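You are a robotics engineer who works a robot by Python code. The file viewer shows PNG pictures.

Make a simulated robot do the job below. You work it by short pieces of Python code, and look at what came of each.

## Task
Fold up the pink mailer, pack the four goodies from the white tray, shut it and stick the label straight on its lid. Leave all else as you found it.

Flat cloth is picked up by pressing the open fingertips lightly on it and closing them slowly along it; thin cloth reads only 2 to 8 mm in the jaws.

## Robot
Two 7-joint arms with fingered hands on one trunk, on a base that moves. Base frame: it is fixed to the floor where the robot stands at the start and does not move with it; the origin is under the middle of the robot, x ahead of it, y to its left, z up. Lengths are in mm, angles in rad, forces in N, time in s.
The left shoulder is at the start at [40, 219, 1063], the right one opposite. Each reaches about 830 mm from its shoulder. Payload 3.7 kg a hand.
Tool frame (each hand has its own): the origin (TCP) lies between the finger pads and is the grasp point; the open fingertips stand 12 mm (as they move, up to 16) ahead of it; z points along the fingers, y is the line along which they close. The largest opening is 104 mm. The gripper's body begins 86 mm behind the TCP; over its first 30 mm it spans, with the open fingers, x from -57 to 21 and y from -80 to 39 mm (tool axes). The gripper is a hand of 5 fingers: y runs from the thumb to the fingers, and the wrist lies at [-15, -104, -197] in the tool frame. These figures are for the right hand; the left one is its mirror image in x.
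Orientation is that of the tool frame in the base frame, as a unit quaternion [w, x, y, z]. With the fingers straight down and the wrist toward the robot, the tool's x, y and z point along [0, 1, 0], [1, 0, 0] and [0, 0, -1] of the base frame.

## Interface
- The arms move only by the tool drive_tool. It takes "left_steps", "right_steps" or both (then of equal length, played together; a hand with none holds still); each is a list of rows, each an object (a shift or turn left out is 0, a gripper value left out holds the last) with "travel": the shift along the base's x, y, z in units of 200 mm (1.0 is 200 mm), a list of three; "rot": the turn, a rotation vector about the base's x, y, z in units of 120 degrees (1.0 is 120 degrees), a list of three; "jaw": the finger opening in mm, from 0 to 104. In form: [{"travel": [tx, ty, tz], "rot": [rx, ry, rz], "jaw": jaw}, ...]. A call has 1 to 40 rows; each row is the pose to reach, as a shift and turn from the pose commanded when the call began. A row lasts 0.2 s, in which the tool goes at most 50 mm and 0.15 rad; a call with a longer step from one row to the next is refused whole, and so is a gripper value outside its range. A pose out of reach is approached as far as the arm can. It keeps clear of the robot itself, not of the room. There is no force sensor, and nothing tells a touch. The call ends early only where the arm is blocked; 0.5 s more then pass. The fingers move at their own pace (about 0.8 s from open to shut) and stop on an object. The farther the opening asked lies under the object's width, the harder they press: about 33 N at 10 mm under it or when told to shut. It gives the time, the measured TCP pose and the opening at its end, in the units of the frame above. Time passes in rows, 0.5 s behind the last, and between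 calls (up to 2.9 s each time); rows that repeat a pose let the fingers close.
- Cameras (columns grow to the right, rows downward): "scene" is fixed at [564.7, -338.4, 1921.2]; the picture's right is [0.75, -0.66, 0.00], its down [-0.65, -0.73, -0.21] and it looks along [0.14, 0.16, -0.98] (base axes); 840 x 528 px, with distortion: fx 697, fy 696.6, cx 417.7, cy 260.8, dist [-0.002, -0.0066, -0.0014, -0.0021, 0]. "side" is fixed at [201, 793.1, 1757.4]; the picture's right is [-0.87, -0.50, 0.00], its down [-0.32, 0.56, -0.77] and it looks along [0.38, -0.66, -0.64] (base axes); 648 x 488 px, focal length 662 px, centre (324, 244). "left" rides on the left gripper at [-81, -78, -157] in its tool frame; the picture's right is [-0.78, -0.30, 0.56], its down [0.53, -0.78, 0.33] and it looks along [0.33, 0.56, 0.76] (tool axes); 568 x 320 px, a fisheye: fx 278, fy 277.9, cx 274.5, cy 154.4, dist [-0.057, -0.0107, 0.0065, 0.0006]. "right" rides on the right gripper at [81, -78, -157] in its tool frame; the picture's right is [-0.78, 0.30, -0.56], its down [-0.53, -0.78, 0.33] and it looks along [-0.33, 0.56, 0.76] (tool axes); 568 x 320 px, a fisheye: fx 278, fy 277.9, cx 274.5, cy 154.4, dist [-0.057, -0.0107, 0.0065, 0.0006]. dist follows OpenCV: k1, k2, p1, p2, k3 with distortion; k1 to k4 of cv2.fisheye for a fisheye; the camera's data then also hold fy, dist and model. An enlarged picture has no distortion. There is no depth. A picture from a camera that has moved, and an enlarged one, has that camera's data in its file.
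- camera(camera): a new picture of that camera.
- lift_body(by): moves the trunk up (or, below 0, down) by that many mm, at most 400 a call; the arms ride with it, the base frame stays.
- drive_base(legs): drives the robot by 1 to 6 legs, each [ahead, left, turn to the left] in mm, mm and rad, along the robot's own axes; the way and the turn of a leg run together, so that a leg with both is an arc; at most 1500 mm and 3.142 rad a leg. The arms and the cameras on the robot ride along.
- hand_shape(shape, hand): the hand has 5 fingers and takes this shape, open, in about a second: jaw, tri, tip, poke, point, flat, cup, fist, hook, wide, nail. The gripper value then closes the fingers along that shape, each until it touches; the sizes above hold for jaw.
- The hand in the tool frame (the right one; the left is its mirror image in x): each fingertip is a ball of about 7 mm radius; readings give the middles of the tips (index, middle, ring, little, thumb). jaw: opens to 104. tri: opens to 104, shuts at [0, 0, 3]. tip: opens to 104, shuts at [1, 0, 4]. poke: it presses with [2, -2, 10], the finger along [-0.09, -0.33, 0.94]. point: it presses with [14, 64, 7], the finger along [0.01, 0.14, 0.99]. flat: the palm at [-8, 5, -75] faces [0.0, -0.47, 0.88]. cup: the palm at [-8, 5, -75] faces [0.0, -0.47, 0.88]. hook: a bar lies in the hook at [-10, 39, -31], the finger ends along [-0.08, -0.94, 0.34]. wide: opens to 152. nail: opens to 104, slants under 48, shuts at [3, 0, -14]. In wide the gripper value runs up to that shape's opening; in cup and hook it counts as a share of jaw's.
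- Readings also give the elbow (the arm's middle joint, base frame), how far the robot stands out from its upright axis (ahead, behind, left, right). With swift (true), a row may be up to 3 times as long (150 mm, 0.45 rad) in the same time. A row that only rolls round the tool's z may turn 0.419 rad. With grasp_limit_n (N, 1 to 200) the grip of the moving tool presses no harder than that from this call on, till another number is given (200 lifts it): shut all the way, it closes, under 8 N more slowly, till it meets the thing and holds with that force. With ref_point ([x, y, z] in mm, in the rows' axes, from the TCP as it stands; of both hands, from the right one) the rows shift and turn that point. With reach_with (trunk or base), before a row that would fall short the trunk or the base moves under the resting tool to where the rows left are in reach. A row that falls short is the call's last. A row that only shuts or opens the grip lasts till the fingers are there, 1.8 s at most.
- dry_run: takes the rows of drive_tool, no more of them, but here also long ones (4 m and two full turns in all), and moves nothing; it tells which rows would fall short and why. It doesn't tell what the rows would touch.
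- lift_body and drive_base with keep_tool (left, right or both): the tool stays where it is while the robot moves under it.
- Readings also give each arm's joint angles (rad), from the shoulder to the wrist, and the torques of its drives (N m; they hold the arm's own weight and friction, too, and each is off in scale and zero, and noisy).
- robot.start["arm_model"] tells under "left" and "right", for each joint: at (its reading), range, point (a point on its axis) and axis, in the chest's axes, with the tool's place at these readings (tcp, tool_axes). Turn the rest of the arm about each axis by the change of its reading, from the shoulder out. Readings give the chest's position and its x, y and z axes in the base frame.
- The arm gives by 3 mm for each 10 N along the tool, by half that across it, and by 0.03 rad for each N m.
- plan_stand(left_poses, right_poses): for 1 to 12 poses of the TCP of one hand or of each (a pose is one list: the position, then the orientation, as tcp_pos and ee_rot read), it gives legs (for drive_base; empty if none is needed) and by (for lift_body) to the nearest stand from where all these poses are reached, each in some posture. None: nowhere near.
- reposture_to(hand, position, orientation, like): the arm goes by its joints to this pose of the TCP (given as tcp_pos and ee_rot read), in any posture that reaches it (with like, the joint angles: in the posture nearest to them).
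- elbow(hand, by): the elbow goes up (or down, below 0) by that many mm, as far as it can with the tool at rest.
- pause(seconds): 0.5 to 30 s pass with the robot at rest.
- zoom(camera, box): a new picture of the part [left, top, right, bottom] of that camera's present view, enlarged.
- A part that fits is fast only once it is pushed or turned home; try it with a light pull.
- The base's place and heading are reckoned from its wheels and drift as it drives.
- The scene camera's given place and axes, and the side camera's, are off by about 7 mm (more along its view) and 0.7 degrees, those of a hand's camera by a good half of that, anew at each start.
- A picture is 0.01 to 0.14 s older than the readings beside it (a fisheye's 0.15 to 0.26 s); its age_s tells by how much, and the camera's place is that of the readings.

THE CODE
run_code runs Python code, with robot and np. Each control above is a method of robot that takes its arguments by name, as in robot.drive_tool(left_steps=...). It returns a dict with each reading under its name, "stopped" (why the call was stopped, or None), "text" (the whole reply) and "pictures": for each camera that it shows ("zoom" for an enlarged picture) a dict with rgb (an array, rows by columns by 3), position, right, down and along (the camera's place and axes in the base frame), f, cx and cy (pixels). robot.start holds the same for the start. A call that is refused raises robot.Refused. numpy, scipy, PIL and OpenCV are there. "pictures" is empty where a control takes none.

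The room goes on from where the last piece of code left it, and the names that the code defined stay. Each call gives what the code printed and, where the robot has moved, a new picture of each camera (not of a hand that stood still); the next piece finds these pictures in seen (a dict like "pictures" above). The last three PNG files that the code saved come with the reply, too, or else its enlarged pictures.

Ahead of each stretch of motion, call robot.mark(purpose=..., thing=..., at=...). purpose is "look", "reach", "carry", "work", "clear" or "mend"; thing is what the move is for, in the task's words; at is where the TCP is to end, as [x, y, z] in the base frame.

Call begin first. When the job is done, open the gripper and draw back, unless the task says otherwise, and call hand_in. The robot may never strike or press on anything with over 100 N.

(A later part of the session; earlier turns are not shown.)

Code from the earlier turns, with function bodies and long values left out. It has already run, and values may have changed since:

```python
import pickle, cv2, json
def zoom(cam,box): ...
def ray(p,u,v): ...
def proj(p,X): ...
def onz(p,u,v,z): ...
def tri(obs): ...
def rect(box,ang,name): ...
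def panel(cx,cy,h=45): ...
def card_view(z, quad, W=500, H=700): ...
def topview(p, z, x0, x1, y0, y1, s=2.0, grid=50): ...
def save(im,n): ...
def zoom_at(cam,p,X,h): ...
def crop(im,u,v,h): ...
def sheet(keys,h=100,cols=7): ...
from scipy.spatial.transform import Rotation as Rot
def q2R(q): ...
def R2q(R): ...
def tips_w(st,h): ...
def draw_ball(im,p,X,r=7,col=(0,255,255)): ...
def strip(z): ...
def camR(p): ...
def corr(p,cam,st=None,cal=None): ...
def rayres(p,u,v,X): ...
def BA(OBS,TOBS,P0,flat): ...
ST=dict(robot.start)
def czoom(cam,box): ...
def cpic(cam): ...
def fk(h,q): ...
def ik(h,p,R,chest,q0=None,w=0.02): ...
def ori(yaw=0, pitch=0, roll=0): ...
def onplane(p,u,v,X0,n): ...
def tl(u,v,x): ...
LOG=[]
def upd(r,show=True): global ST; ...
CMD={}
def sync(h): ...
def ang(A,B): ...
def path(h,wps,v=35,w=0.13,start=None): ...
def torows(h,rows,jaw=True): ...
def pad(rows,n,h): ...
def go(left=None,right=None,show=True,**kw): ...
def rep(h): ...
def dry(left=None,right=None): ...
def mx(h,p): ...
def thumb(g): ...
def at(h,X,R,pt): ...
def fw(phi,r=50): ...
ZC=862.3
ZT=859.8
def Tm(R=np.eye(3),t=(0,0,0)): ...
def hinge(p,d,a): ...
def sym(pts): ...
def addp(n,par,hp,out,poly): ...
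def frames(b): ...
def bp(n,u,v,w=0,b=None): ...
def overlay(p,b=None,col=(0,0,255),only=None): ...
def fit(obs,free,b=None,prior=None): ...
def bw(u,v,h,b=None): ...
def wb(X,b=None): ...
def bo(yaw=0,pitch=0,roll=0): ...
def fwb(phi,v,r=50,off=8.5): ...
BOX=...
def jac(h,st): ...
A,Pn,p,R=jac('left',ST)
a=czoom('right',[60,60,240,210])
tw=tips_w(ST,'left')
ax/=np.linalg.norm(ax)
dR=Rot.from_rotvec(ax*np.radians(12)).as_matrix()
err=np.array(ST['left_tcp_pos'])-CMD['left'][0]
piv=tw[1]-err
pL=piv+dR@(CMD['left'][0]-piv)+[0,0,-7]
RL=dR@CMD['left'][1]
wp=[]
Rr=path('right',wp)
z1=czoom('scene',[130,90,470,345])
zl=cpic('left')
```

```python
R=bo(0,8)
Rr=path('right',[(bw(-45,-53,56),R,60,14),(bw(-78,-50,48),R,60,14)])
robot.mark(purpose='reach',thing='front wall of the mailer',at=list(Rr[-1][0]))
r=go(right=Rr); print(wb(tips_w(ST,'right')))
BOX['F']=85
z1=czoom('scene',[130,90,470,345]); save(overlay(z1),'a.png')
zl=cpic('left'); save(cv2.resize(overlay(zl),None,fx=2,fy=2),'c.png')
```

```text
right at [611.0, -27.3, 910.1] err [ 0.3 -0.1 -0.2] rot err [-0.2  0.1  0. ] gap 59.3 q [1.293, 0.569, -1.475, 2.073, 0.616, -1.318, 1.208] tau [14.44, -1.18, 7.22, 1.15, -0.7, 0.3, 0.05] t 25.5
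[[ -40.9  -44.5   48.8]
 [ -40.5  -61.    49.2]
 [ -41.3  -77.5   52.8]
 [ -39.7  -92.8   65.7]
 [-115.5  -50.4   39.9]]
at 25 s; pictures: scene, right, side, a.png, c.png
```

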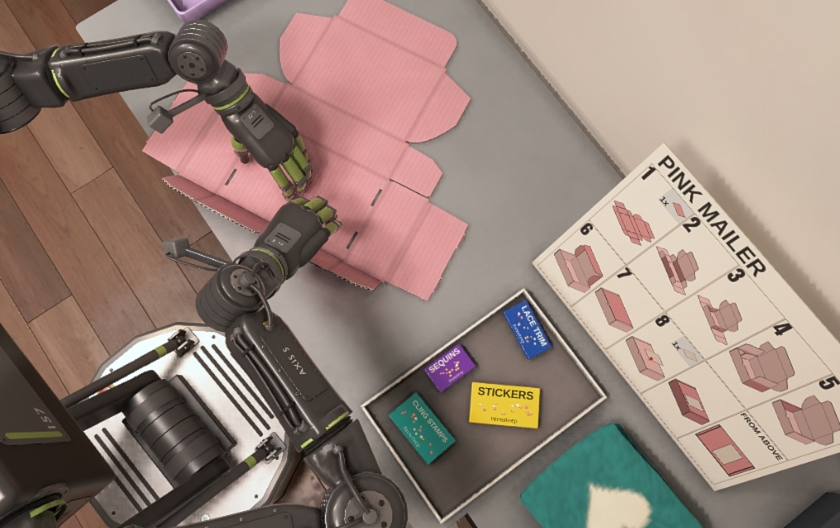

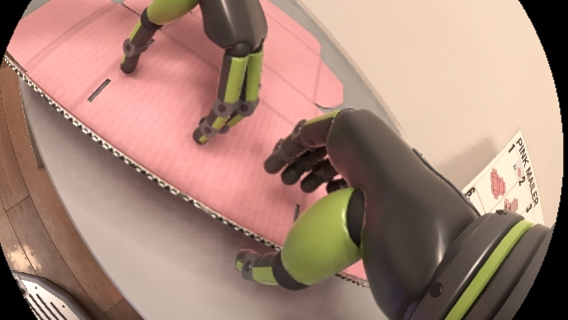

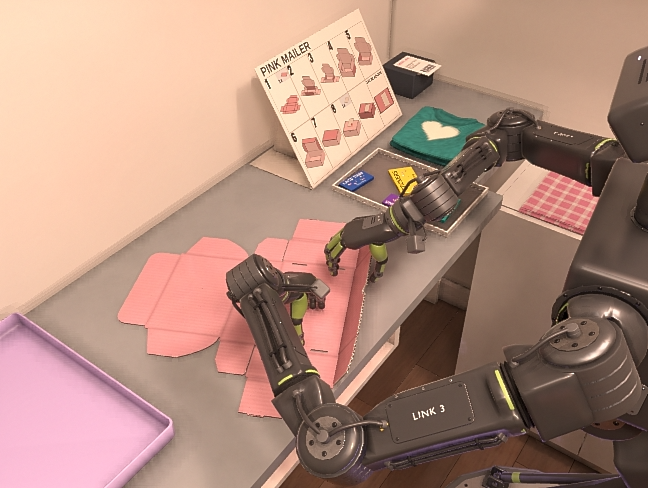

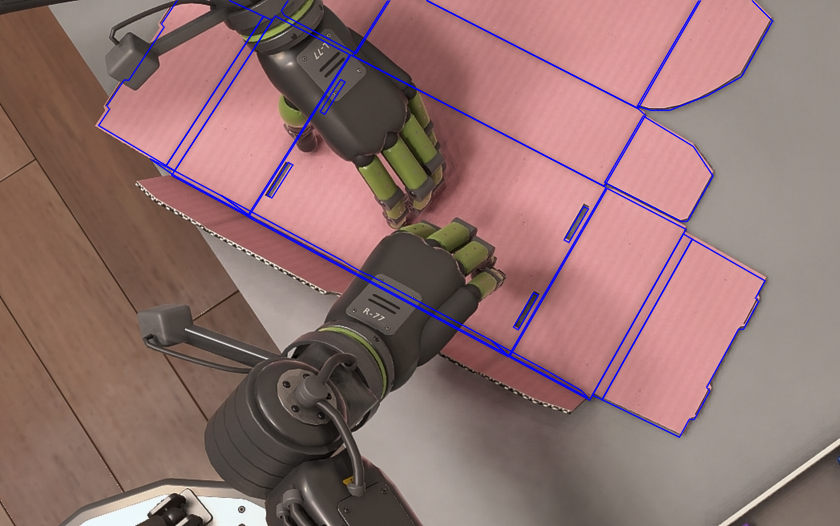

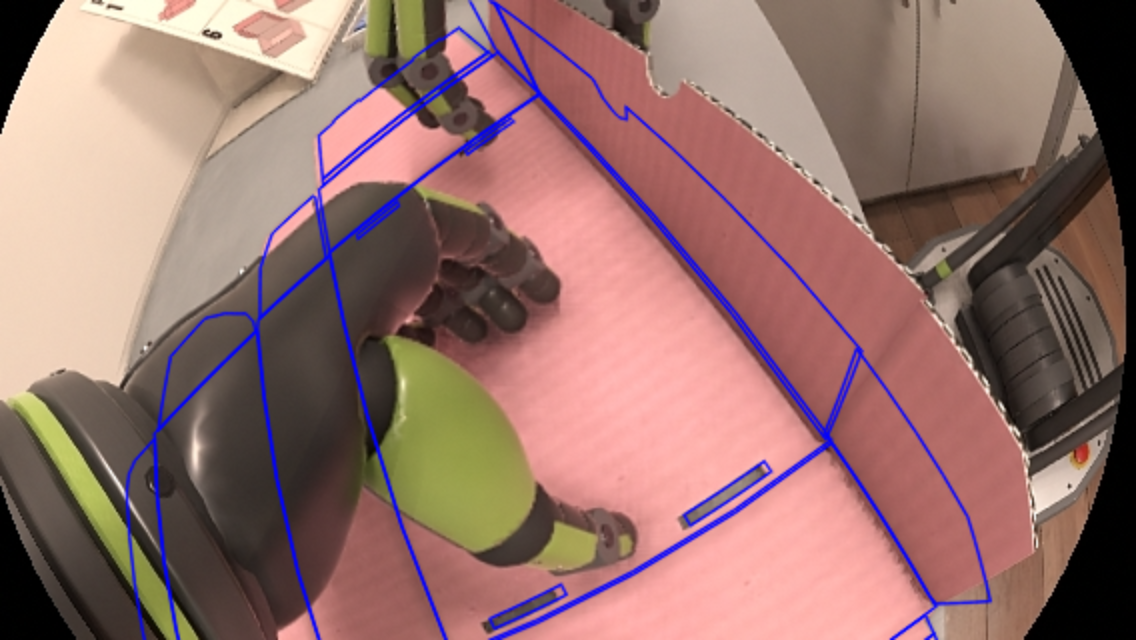

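```python
BOX=fit([(z1,136,182,'eFL',(-124.3,183)),(z1,571,409,'eFR',(-124.3,-183)),(zl,1035/2,548/2,'eFL',(-124.3,183))],['F'])
a=czoom('right',[200,200,320,315]); save(a['rgb'],'a.png')
b=czoom('side',[330,220,430,295]); save(b['rgb'],'b.png')
```

```text
{'F': np.float64(63.1)} res [2.3 3.  0.9]
at 25 s; pictures: a.png, b.png
```

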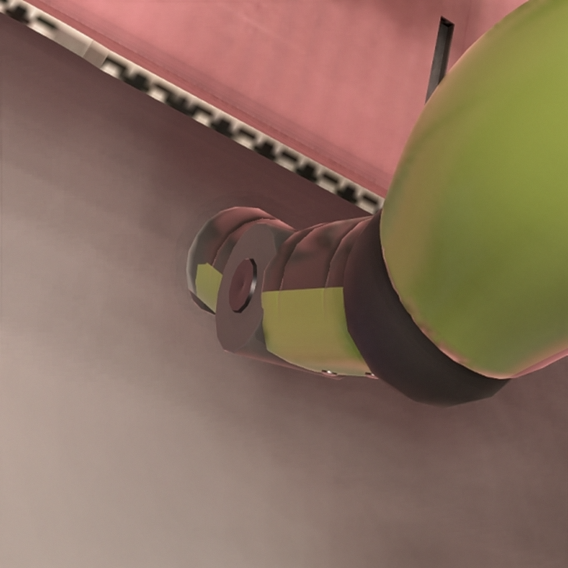

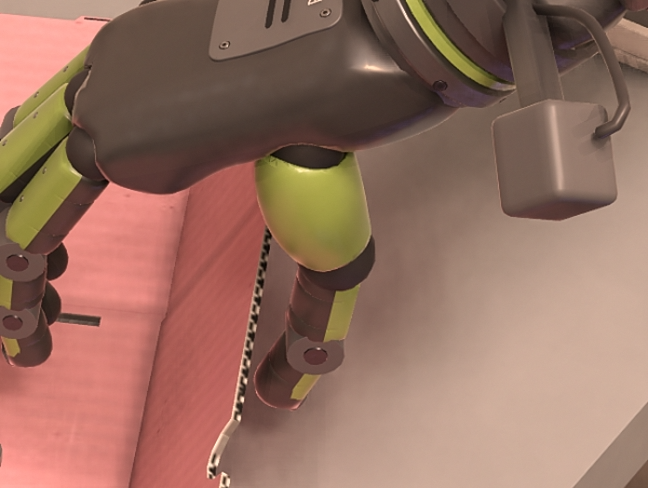

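```python
RL=bo(-90,0.3)
robot.mark(purpose='reach',thing='base of the mailer',at=list(bw(24,52,20)))
p0=CMD['left'][0]
Lr=path('left',[(p0+[0,0,26],None,80,10),(bw(22,52,24),RL,80,18)])
r=go(left=Lr); print(ST['left_fingertips']); print(wb(tips_w(ST,'left')))
z1=czoom('scene',[130,90,470,345]); save(overlay(z1),'a.png')
```

```text
left at [669.5, 102.0, 885.4] err [-0.6 -0.7 -0.9] rot err [0.1 0.1 0.2] gap 78.4 q [1.049, 0.614, -0.984, 1.529, 1.429, -1.216, -0.497] tau [16.81, 0.31, 7.53, 3.74, 0.33, 0.56, 0.23] t 26.9
[[-5.9, 46.4, 4.1], [10.9, 46.5, 4.4], [27.2, 47.7, 0.1], [41.9, 46.7, -13.0], [-0.2, -48.3, 3.0]]
[[15.4  5.1 19.2]
 [32.2  5.1 18.9]
 [48.5  3.9 23.2]
 [63.2  5.  36.3]
 [20.9 99.8 19.9]]
at 27 s; pictures: scene, left, side, a.png
```

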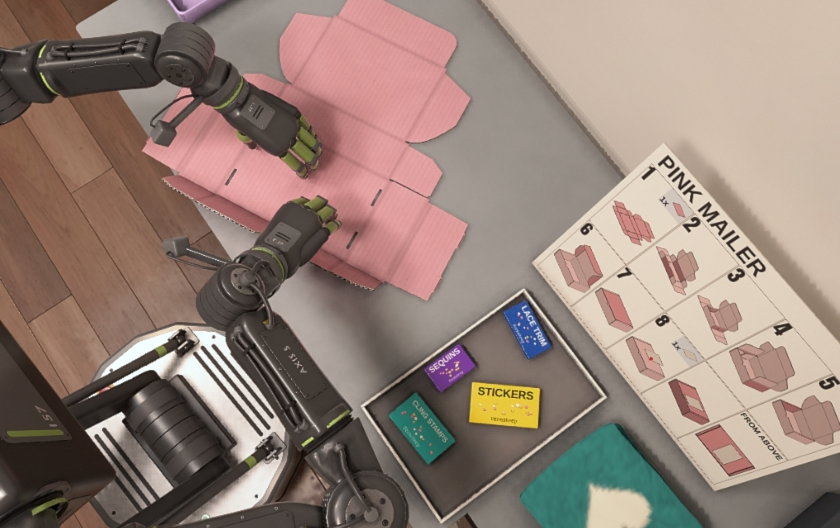

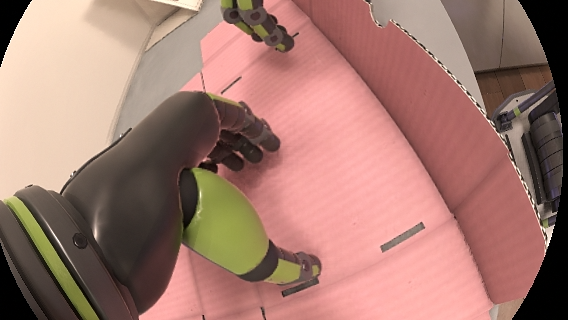

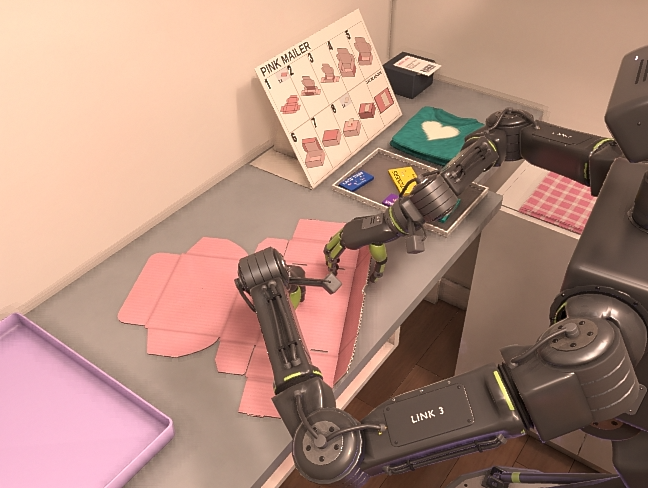

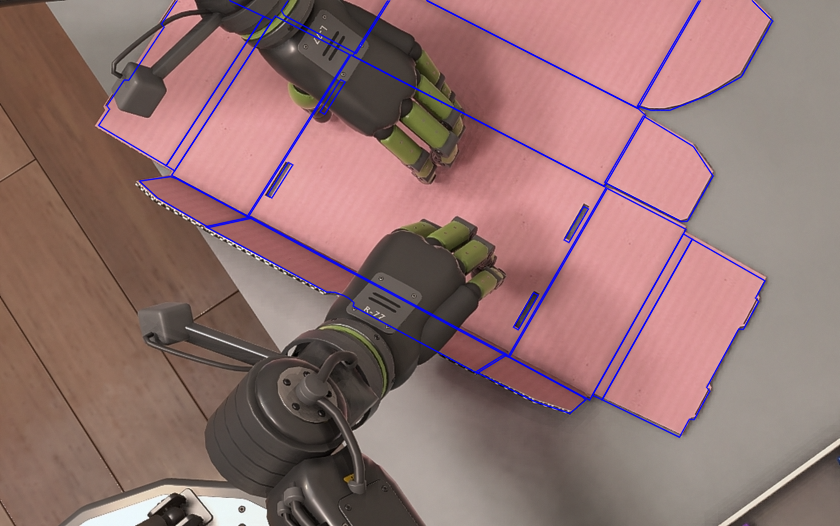

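```python
def hold(h,n): return [tuple(CMD[h])]*n
Lr=path('left',[(bw(22,52,11),RL,80,10),(bw(22,52,-2),RL,80,8)])
wp=[]
for ph,rr,v in ((68,50,-54),(90,54,-55),(112,55,-56),(133,55,-56),(152,54,-56)):
    R=bo(-3,9); wp.append((at('right',fwb(ph,v,rr),R,thumb(60)),R,60,14))
Rr=hold('right',len(Lr))+path('right',wp)
robot.mark(purpose='work',thing='front wall of the mailer',at=list(Rr[-1][0]))
r=go(left=Lr,right=Rr); print(wb(tips_w(ST,'right')))
def force(h,st=None):
    st=st or ST; A,Pn,p,R=jac(h,st); com=p+R@mx(h,[-0.012,-0.06,-0.135]); g=np.array([0,0,1.3*9.81])
    tg=np.array([A[i]@np.cross(com-Pn[i],g) for i in range(7)]); off=np.array([-0.15,-0.03,0.07]) if h=='right' else np.array([-0.08,-0.05,0.25])
    d=np.array(st[h+'_joint torques'])[4:]-tg[4:]-off
    J=np.array([np.cross(A[i],p-Pn[i]) for i in (4,5)]); print(h,'wrist residual',d.round(2).tolist(),'min-norm F',np.linalg.pinv(J)@d[:2])
force('right')
BOX['F']=152
z1=czoom('scene',[130,90,470,345]); save(overlay(z1),'a.png')
zl=cpic('left'); save(cv2.resize(overlay(zl),None,fx=2,fy=2),'c.png')
```

```text
left at [669.5, 102.5, 873.3] err [-0.6 -0.2 13. ] rot err [-0.2 -0.9  0.2] gap 79.7 q [1.023, 0.607, -0.986, 1.508, 1.414, -1.182, -0.529] tau [6.06, 0.37, -0.46, 0.18, -1.03, -0.52, 0.06] t 29.4
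right at [687.3, -5.7, 906.7] err [-3.5  1.   5. ] rot err [-0.3  0.2  0.1] gap 61.8 q [1.314, 0.428, -1.461, 1.737, 0.646, -1.203, 1.114] tau [14.78, -1.67, 5.77, -0.73, -1.11, 0.65, 0.15] t 29.4
[[  38.4  -52.    46. ]
 [  38.   -68.5   46.4]
 [  36.3  -84.9   50. ]
 [  36.9 -100.2   63. ]
 [ -40.   -55.9   35.7]]
right wrist residual [-0.41, 0.36, 0.05] min-norm F [1.8 1.1 1.6]
at 29 s; pictures: scene, right, left, side, a.png, c.png
```

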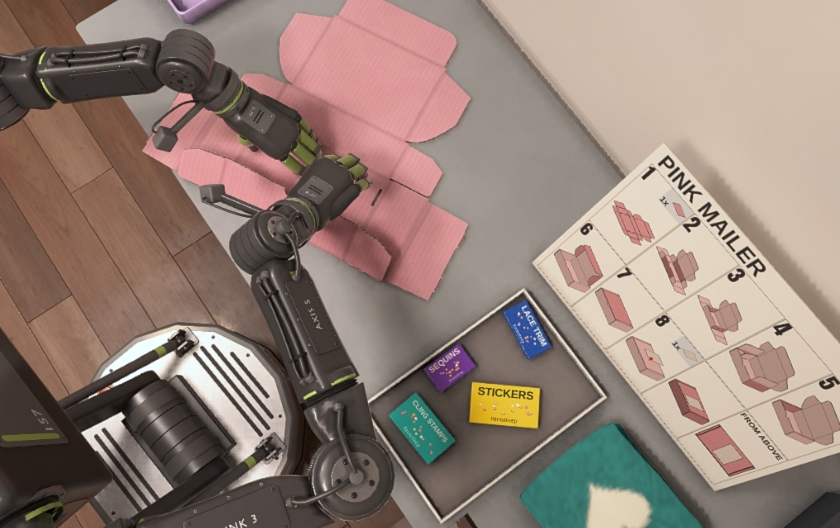

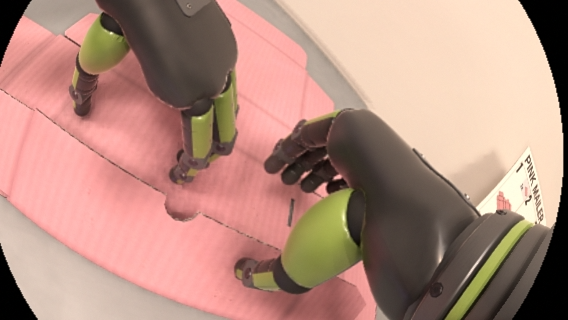

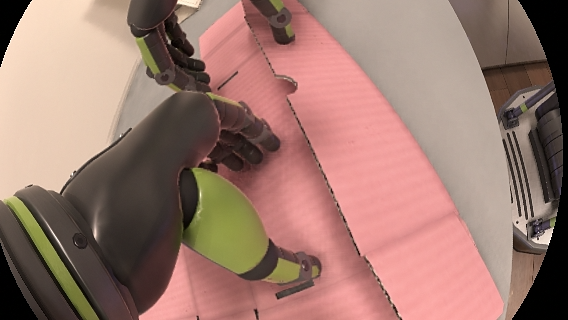

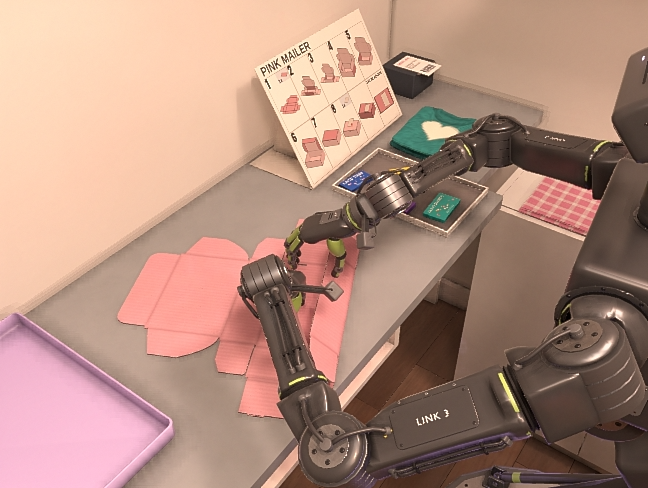

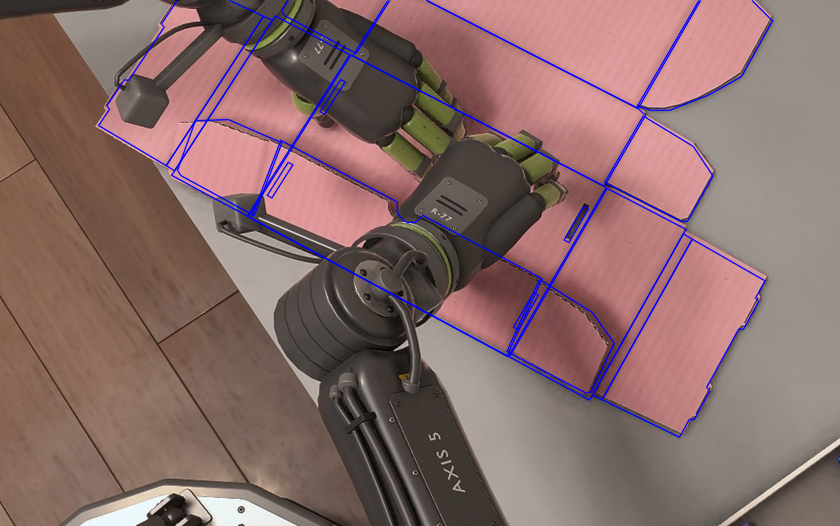

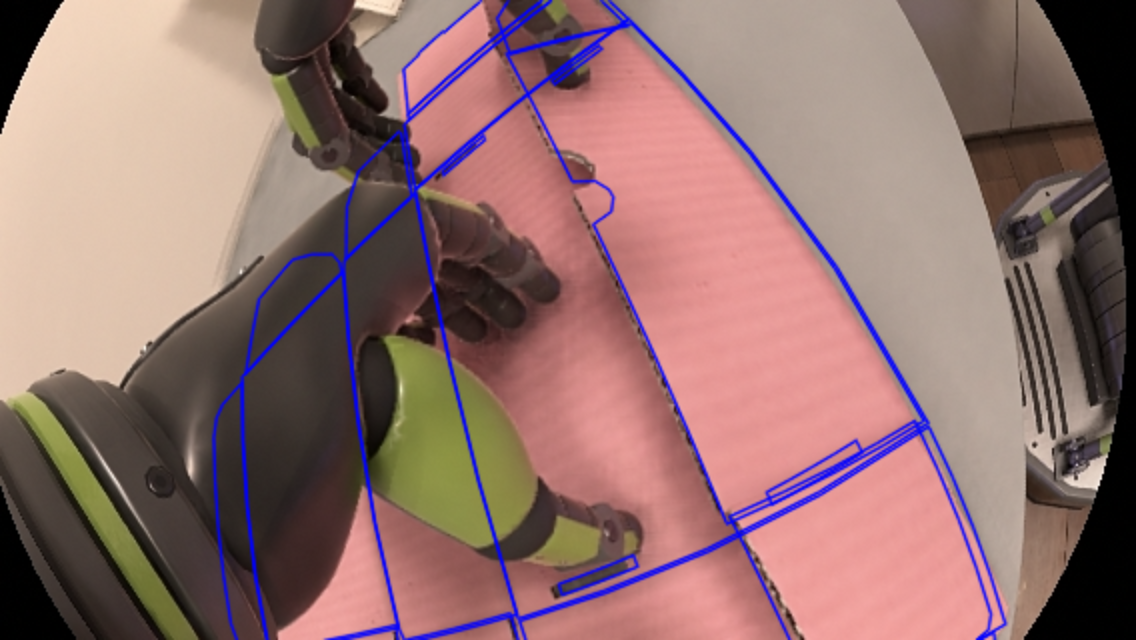

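```python
b=fit([(zl,575/2,150/2,'F',(-142.4,-11,-1.2)),(zl,577/2,195/2,'F',(-142.4,11,-1.2))],['F'])
R=bo(-3,9)
Rr=path('right',[(at('right',fwb(164,-56,56),R,thumb(60)),R,60,6)])
robot.mark(purpose='work',thing='front wall of the mailer',at=list(Rr[-1][0]))
r=go(right=Rr); print(wb(tips_w(ST,'right'))); force('right')
BOX['F']=155
zl=cpic('left'); save(cv2.resize(overlay(zl),None,fx=2,fy=2),'c.png')
```

```text
{'F': np.float64(140.9)} res [1.5 4.8]
right at [691.9, -4.6, 904.9] err [-6.2 -0.6 12.4] rot err [-0.4  1.   0.1] gap 60.9 q [1.312, 0.412, -1.459, 1.696, 0.661, -1.187, 1.089] tau [10.46, -1.7, 3.06, -1.89, -1.23, 1.03, 0.24] t 30.5
[[  43.2  -52.5   43.7]
 [  42.7  -69.    44.1]
 [  41.1  -85.5   47.6]
 [  41.8 -100.8   60.6]
 [ -34.6  -55.9   35.1]]
right wrist residual [-0.55, 0.73, 0.14] min-norm F [2.6 2.5 2.5]
at 31 s; pictures: scene, right, side, c.png
```

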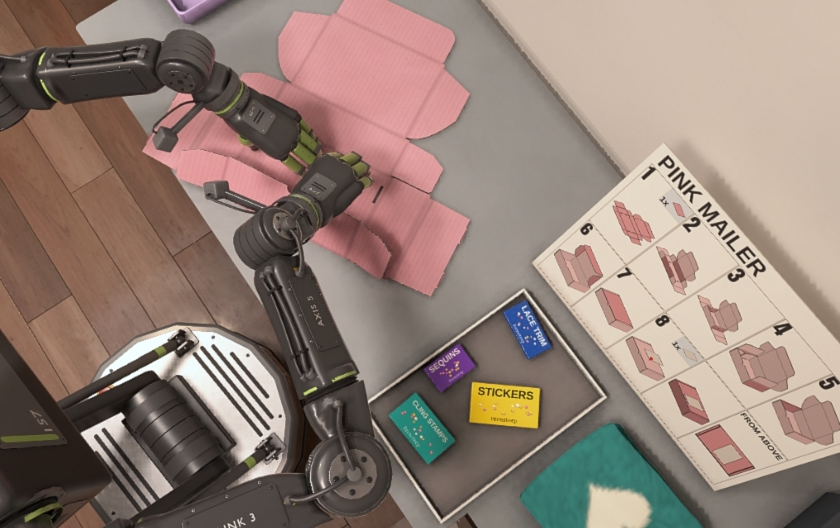

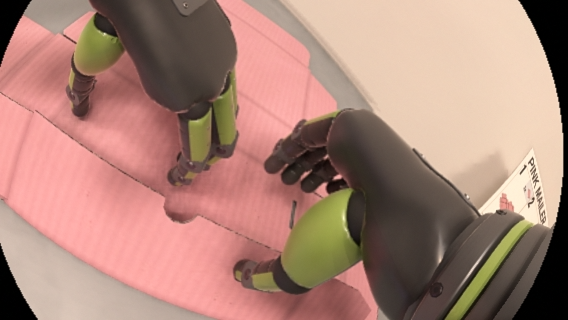

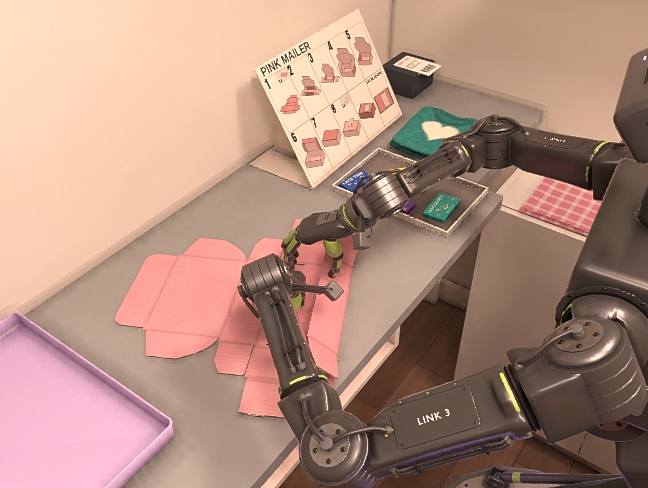

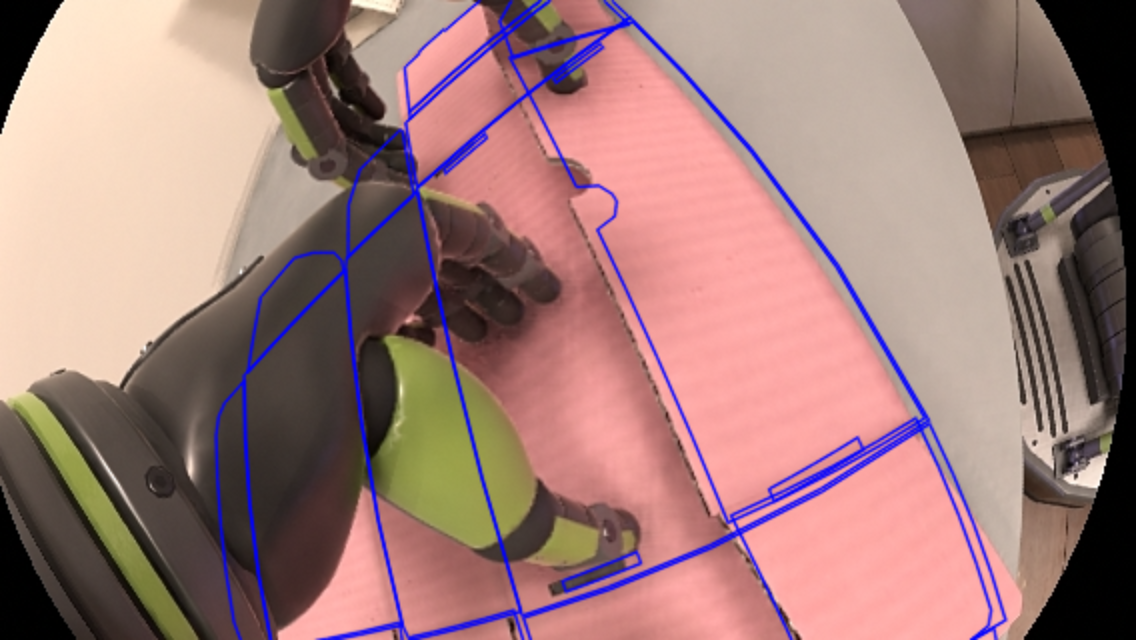

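```python
R=bo(0,8)
Rr=path('right',[(bw(-18,-56,56),R,60,14),(bw(-50,-54,60),R,60,16),(bw(-84,-50,52),R,60,16)])
robot.mark(purpose='clear',thing='front wall of the mailer',at=list(Rr[-1][0]))
r=go(right=Rr); print(wb(tips_w(ST,'right')))
BOX['F']=70
z1=czoom('scene',[130,90,470,345]); save(overlay(z1),'a.png')
zl=cpic('left'); save(cv2.resize(overlay(zl),None,fx=2,fy=2),'c.png')
```

```text
right at [605.5, -30.5, 915.0] err [ 0.4 -1.2  0.7] rot err [ 0.3 -0.2  0. ] gap 59.3 q [1.285, 0.583, -1.459, 2.096, 0.616, -1.326, 1.203] tau [14.48, -0.91, 7.31, 1.45, -0.77, 0.32, 0.11] t 33.4
[[ -47.1  -45.7   54. ]
 [ -46.8  -62.2   54.3]
 [ -47.6  -78.7   57.8]
 [ -46.1  -94.    70.7]
 [-120.3  -51.4   44.3]]
at 33 s; pictures: scene, right, side, a.png, c.png
```

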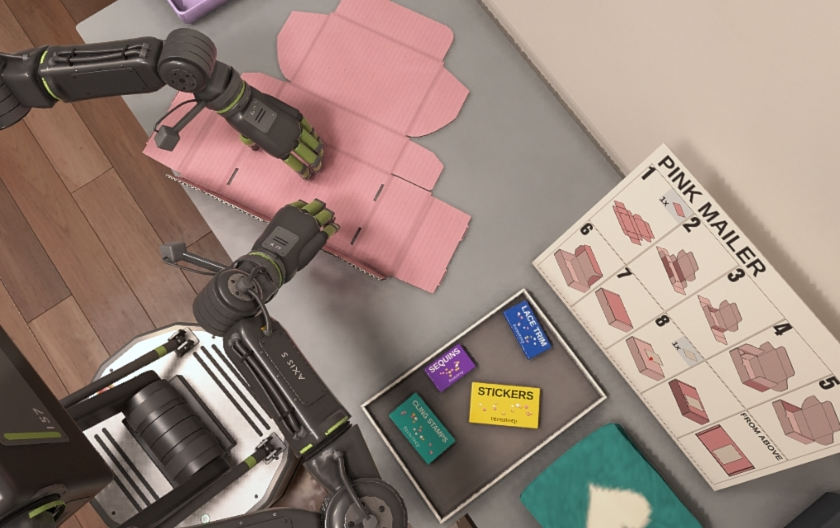

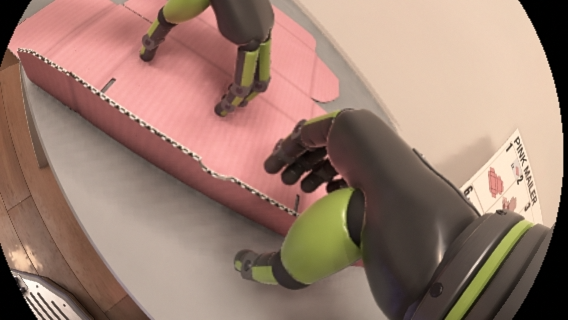

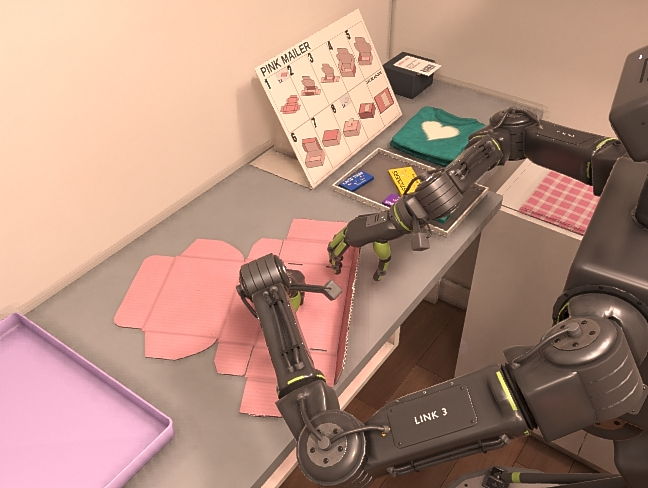

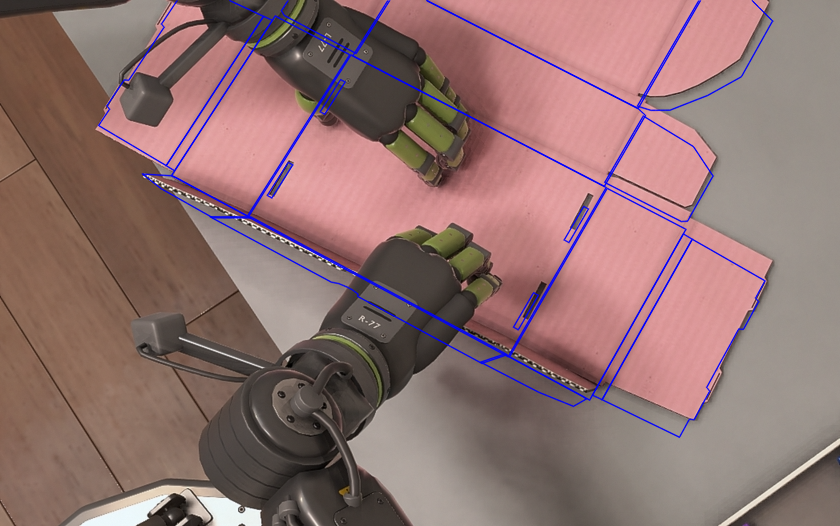

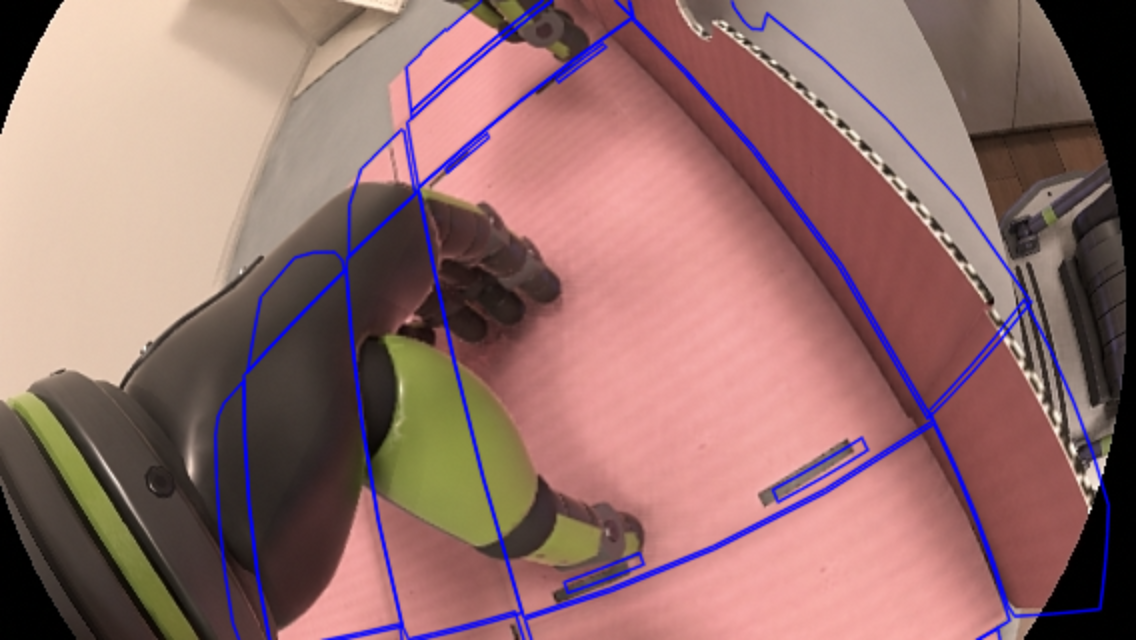

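```python
BOX=fit([(z1,771,261,'iR',(68.4,-257.2)),(z1,695,419,'iR',(-68.4,-257.2)),(z1,716,159,'eBR',(123.5,-183)),(z1,583,211,'base',(39,-109.3)),(z1,535,299,'base',(-39,-109.3)),(z1,282,177,'base',(-39,109.3)),(z1,96,129,'iL',(-68.4,257.2)),
(z1,146,175,'eFL',(-124.3,183)),(z1,592,392,'eFR',(-124.3,-183))],['x','y','yaw','F'])
save(overlay(z1),'a.png'); save(cv2.resize(overlay(zl),None,fx=2,fy=2),'c.png')
```

```text
{'x': np.float64(673.4), 'y': np.float64(47.9), 'yaw': np.float64(22.2), 'F': np.float64(71.9)} res [1.1 1.  0.8 1.1 0.5 1.7 2.9 0.8 3. ]
at 33 s; pictures: a.png, c.png
```

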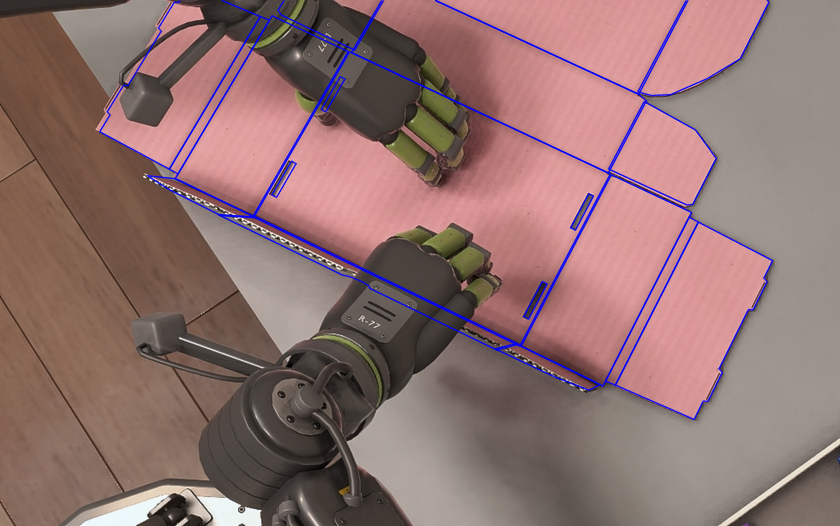

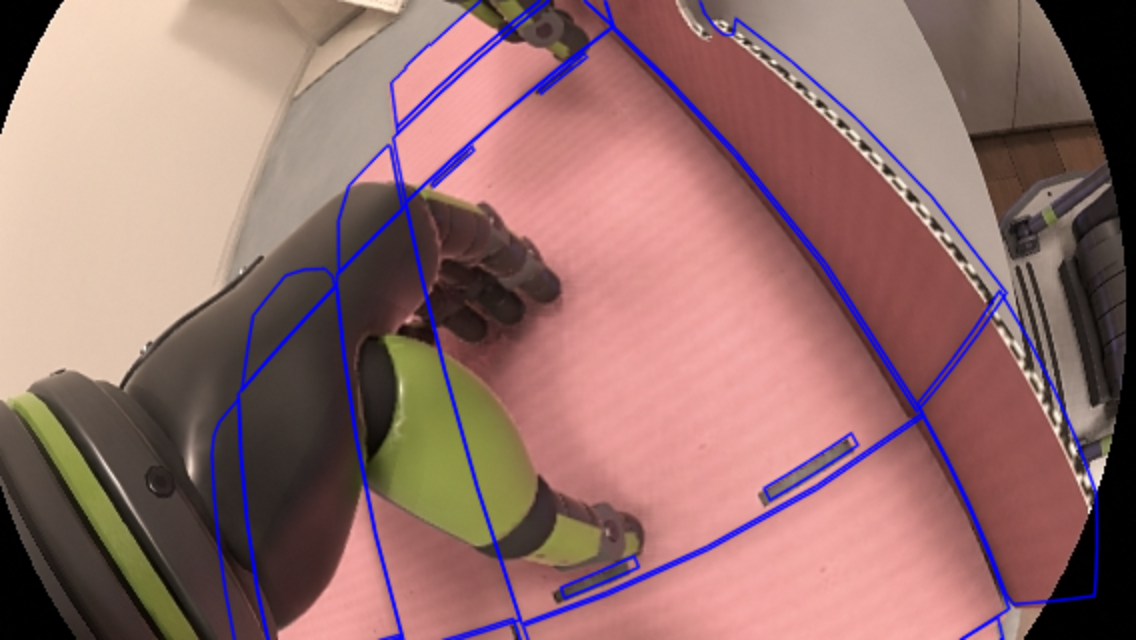

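```python
BOX['F']=73.5
sc=cpic('scene'); print('edge',[onz(sc,u,v,ZT) for u,v in [(76,26),(196,207),(328,380)]]); sd=cpic('side'); print('purple',[onz(sd,u,v,ZT+30) for u,v in [(172,422),(17,314)]],onz(sd,172,438,ZT))
NEW=dict(BOX); NEW.update(x=635,y=20,yaw=18)
R=bo(0,16)
Rr=hold('right',2)+path('right',[(bw(-87,-10,50),bo(0,12),56,25),(bw(-89.5,52,45.5),R,40,25)])
Lr=path('left',[(bw(22,52,25),None,80,20),(bw(50,120,85),bo(-90,4),90,30),(bw(120,230,90,NEW),ori(-72,8),104,35)])
dry(left=Lr,right=Rr)
robot.mark(purpose='reach',thing='front wall of the mailer',at=list(Rr[-1][0]))
r=go(left=Lr,right=Rr)
r=upd(robot.hand_shape(shape='flat',hand='left'),False); print(ST['left_fingertips'],ST['left_finger_gap'])
z1=czoom('scene',[130,90,470,345]); save(overlay(z1),'a.png')
```

```text
edge [array([564.3, 516.2, 859.8]), array([521. , 134.9, 859.8]), array([ 503.2, -207.8,  859.8])]
purple [array([706.3, 392.7, 889.8]), array([1102. ,  352.5,  889.8])] [704.8 401.7 859.8]
8 rows: every row is in reach
left fingertips at the last pose, as now bent (base frame): [[686.0, 229.0, 956.0], [703.0, 233.0, 956.0], [718.0, 238.0, 960.0], [731.0, 246.0, 974.0], [663.0, 321.0, 944.0]]
right fingertips at the last pose, as now bent (base frame): [[603.0, 82.0, 914.0], [609.0, 66.0, 914.0], [615.0, 51.0, 918.0], [620.0, 36.0, 930.0], [539.0, 49.0, 895.0]]
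left at [678.9, 273.8, 951.9] err [ 0.8 -2.  -0.4] rot err [ 0.1 -0.1  0.1] gap 99.4 q [1.044, 0.887, -0.749, 1.339, 1.789, -1.403, -0.956] tau [15.63, 3.38, 7.13, 3.29, 0.73, 0.4, 0.3] t 36.2
right at [570.9, 62.4, 907.3] err [ 0.   0.2 -0.5] rot err [-0.1  0.2 -0.1] gap 38.2 q [1.215, 0.319, -1.543, 2.108, 0.33, -1.477, 1.375] tau [13.53, -1.8, 6.86, 2.28, -0.93, 0.22, 0.12] t 36.2
[[-11.7, 95.4, -22.9], [11.4, 101.4, -15.9], [31.9, 94.9, -22.0], [52.5, 70.1, -30.3], [-47.5, 51.8, -44.2]] 0.2
at 37 s; pictures: scene, right, left, side, a.png
```

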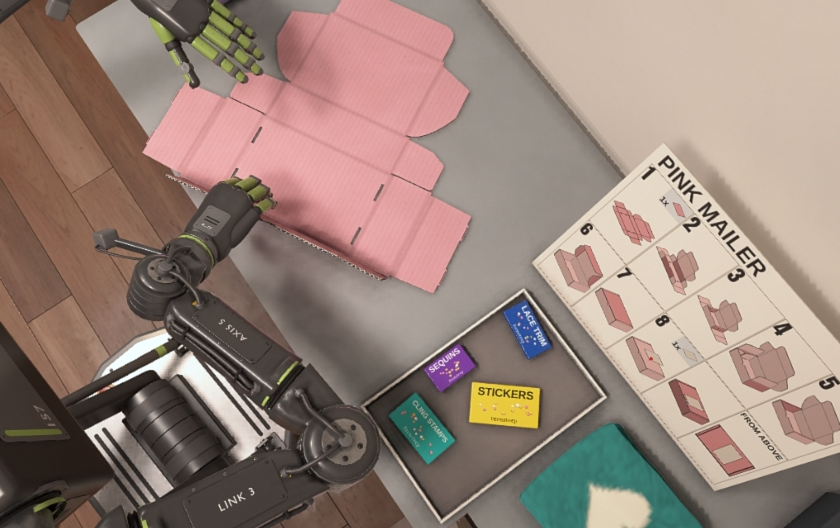

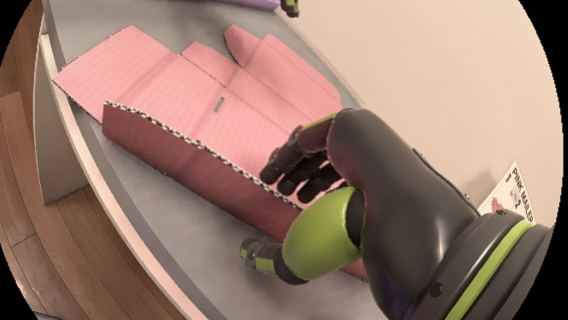

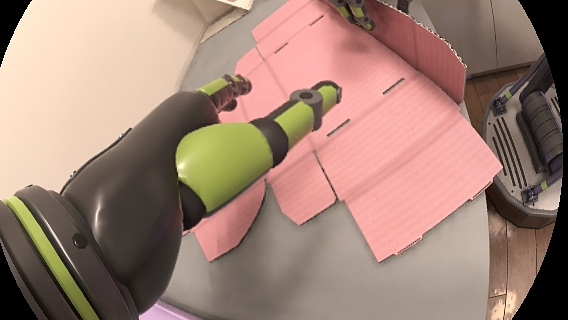

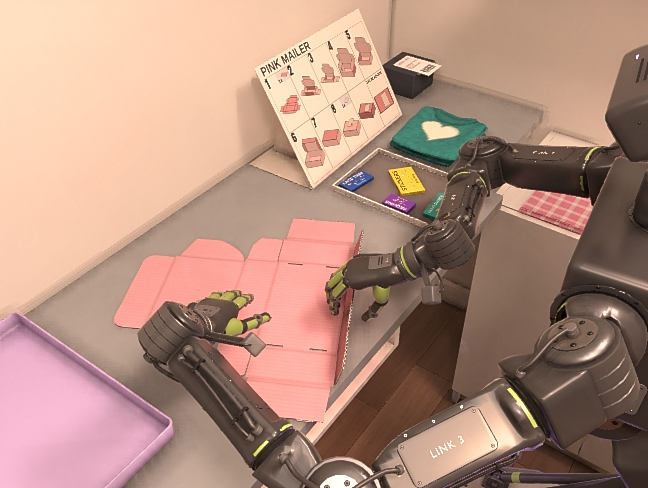

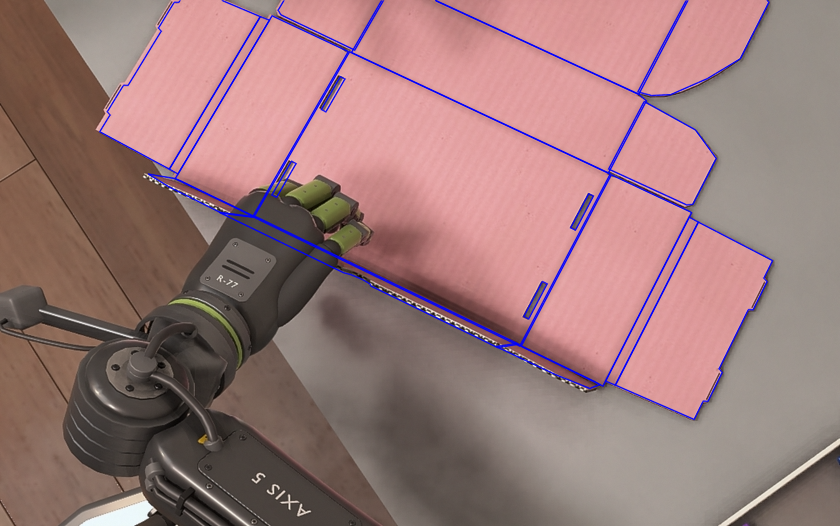

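```python
def Tb(b): return frames(b)['base']
def carry(h,b0,b1,pose=None):
    M=Tb(b1)@np.linalg.inv(Tb(b0)); p,R=(pose or CMD[h])[:2]; return M[:3,:3]@p+M[:3,3],M[:3,:3]@R
NEW=dict(BOX); NEW.update(x=640,y=10,yaw=40)
def lifted(b,a,r):
    c=dict(b); c.update(pitch=np.degrees(np.arcsin(a)),roll=np.degrees(np.arcsin(r)),z=ZC+a*348+r*79); return c
UP=lifted(NEW,0.185,0.15)
print([bp('base',u,v,0,UP).round() for u,v in [(350,-79),(68,-257),(128,90),(-76,55),(0,257)]])
MID=dict(BOX); MID.update(x=650,y=22,yaw=34); MID=lifted(MID,0.06,0.03)
IDX=np.array([11.7,95.4,-22.9])
RS=ori(40-122,15)
pL=at('left',bw(208,218,125,NEW),RS,IDX)
Lr=path('left',[(pL,RS,None,25)])
pinch=(CMD['right'][0].copy(),CMD['right'][1].copy())
Rr=[(pinch[0],pinch[1],0)]*4
Rr+=path('right',[(*carry('right',BOX,MID),0,14),(*carry('right',BOX,UP),0,16)],start=Rr[-1])
dry(left=Lr,right=Rr)
robot.mark(purpose='work',thing='pink mailer',at=list(Rr[-1][0]))
r=go(left=Lr,right=Rr); print(ST['left_fingertips'],ST['right_fingertips'])
FLAT=dict(BOX); BOX=dict(UP)
z1=czoom('scene',[100,20,520,345]); save(overlay(z1),'a.png')
z2=czoom('side',[90,190,440,450]); save(overlay(z2),'b.png')
zl=cpic('left'); save(cv2.resize(overlay(zl),None,fx=2,fy=2),'c.png')
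```

```text
[array([950., 169., 863.]), array([ 848., -145.,  888.]), array([681., 160., 928.]), array([550.,   5., 961.]), array([483., 208., 976.])]
13 rows: every row is in reach
left fingertips at the last pose, as now bent (base frame): [[658.0, 310.0, 988.0], [683.0, 304.0, 984.0], [703.0, 316.0, 987.0], [719.0, 345.0, 990.0], [617.0, 352.0, 998.0]]
right fingertips at the last pose, as now bent (base frame): [[569.0, 16.0, 1006.0], [580.0, 3.0, 1004.0], [590.0, -10.0, 1005.0], [602.0, -23.0, 1015.0], [529.0, -22.0, 1001.0]]
left at [657.4, 400.2, 943.9] err [-1.4  2.5  3.4] rot err [0.1 0.3 0.2] gap 96.2 q [1.115, 0.916, -0.719, 0.82, 1.958, -1.742, -1.522] tau [15.62, 4.09, 5.54, 3.53, 1.04, -0.1, 0.31] t 40.3
right at [552.7, -4.8, 1006.8] err [ 1.3  1.3 -0.2] rot err [-0.1 -0.   0.2] gap 0.0 q [1.48, 0.661, -1.33, 2.171, 1.138, -1.18, 0.939] tau [13.67, -0.99, 7.1, 0.14, -0.6, 0.66, 0.15] t 40.3
[[-12.7, 95.5, -25.2], [10.2, 106.1, -19.4], [33.4, 98.7, -23.9], [53.8, 73.4, -32.7], [-40.7, 56.4, -46.8]] [[6.1, 4.9, 4.9], [-6.2, 2.8, 2.7], [-27.5, -0.5, 0.0], [-43.5, 1.9, -12.0], [2.3, -8.1, 2.3]]
at 40 s; pictures: scene, right, left, side, a.png, b.png, c.png
```

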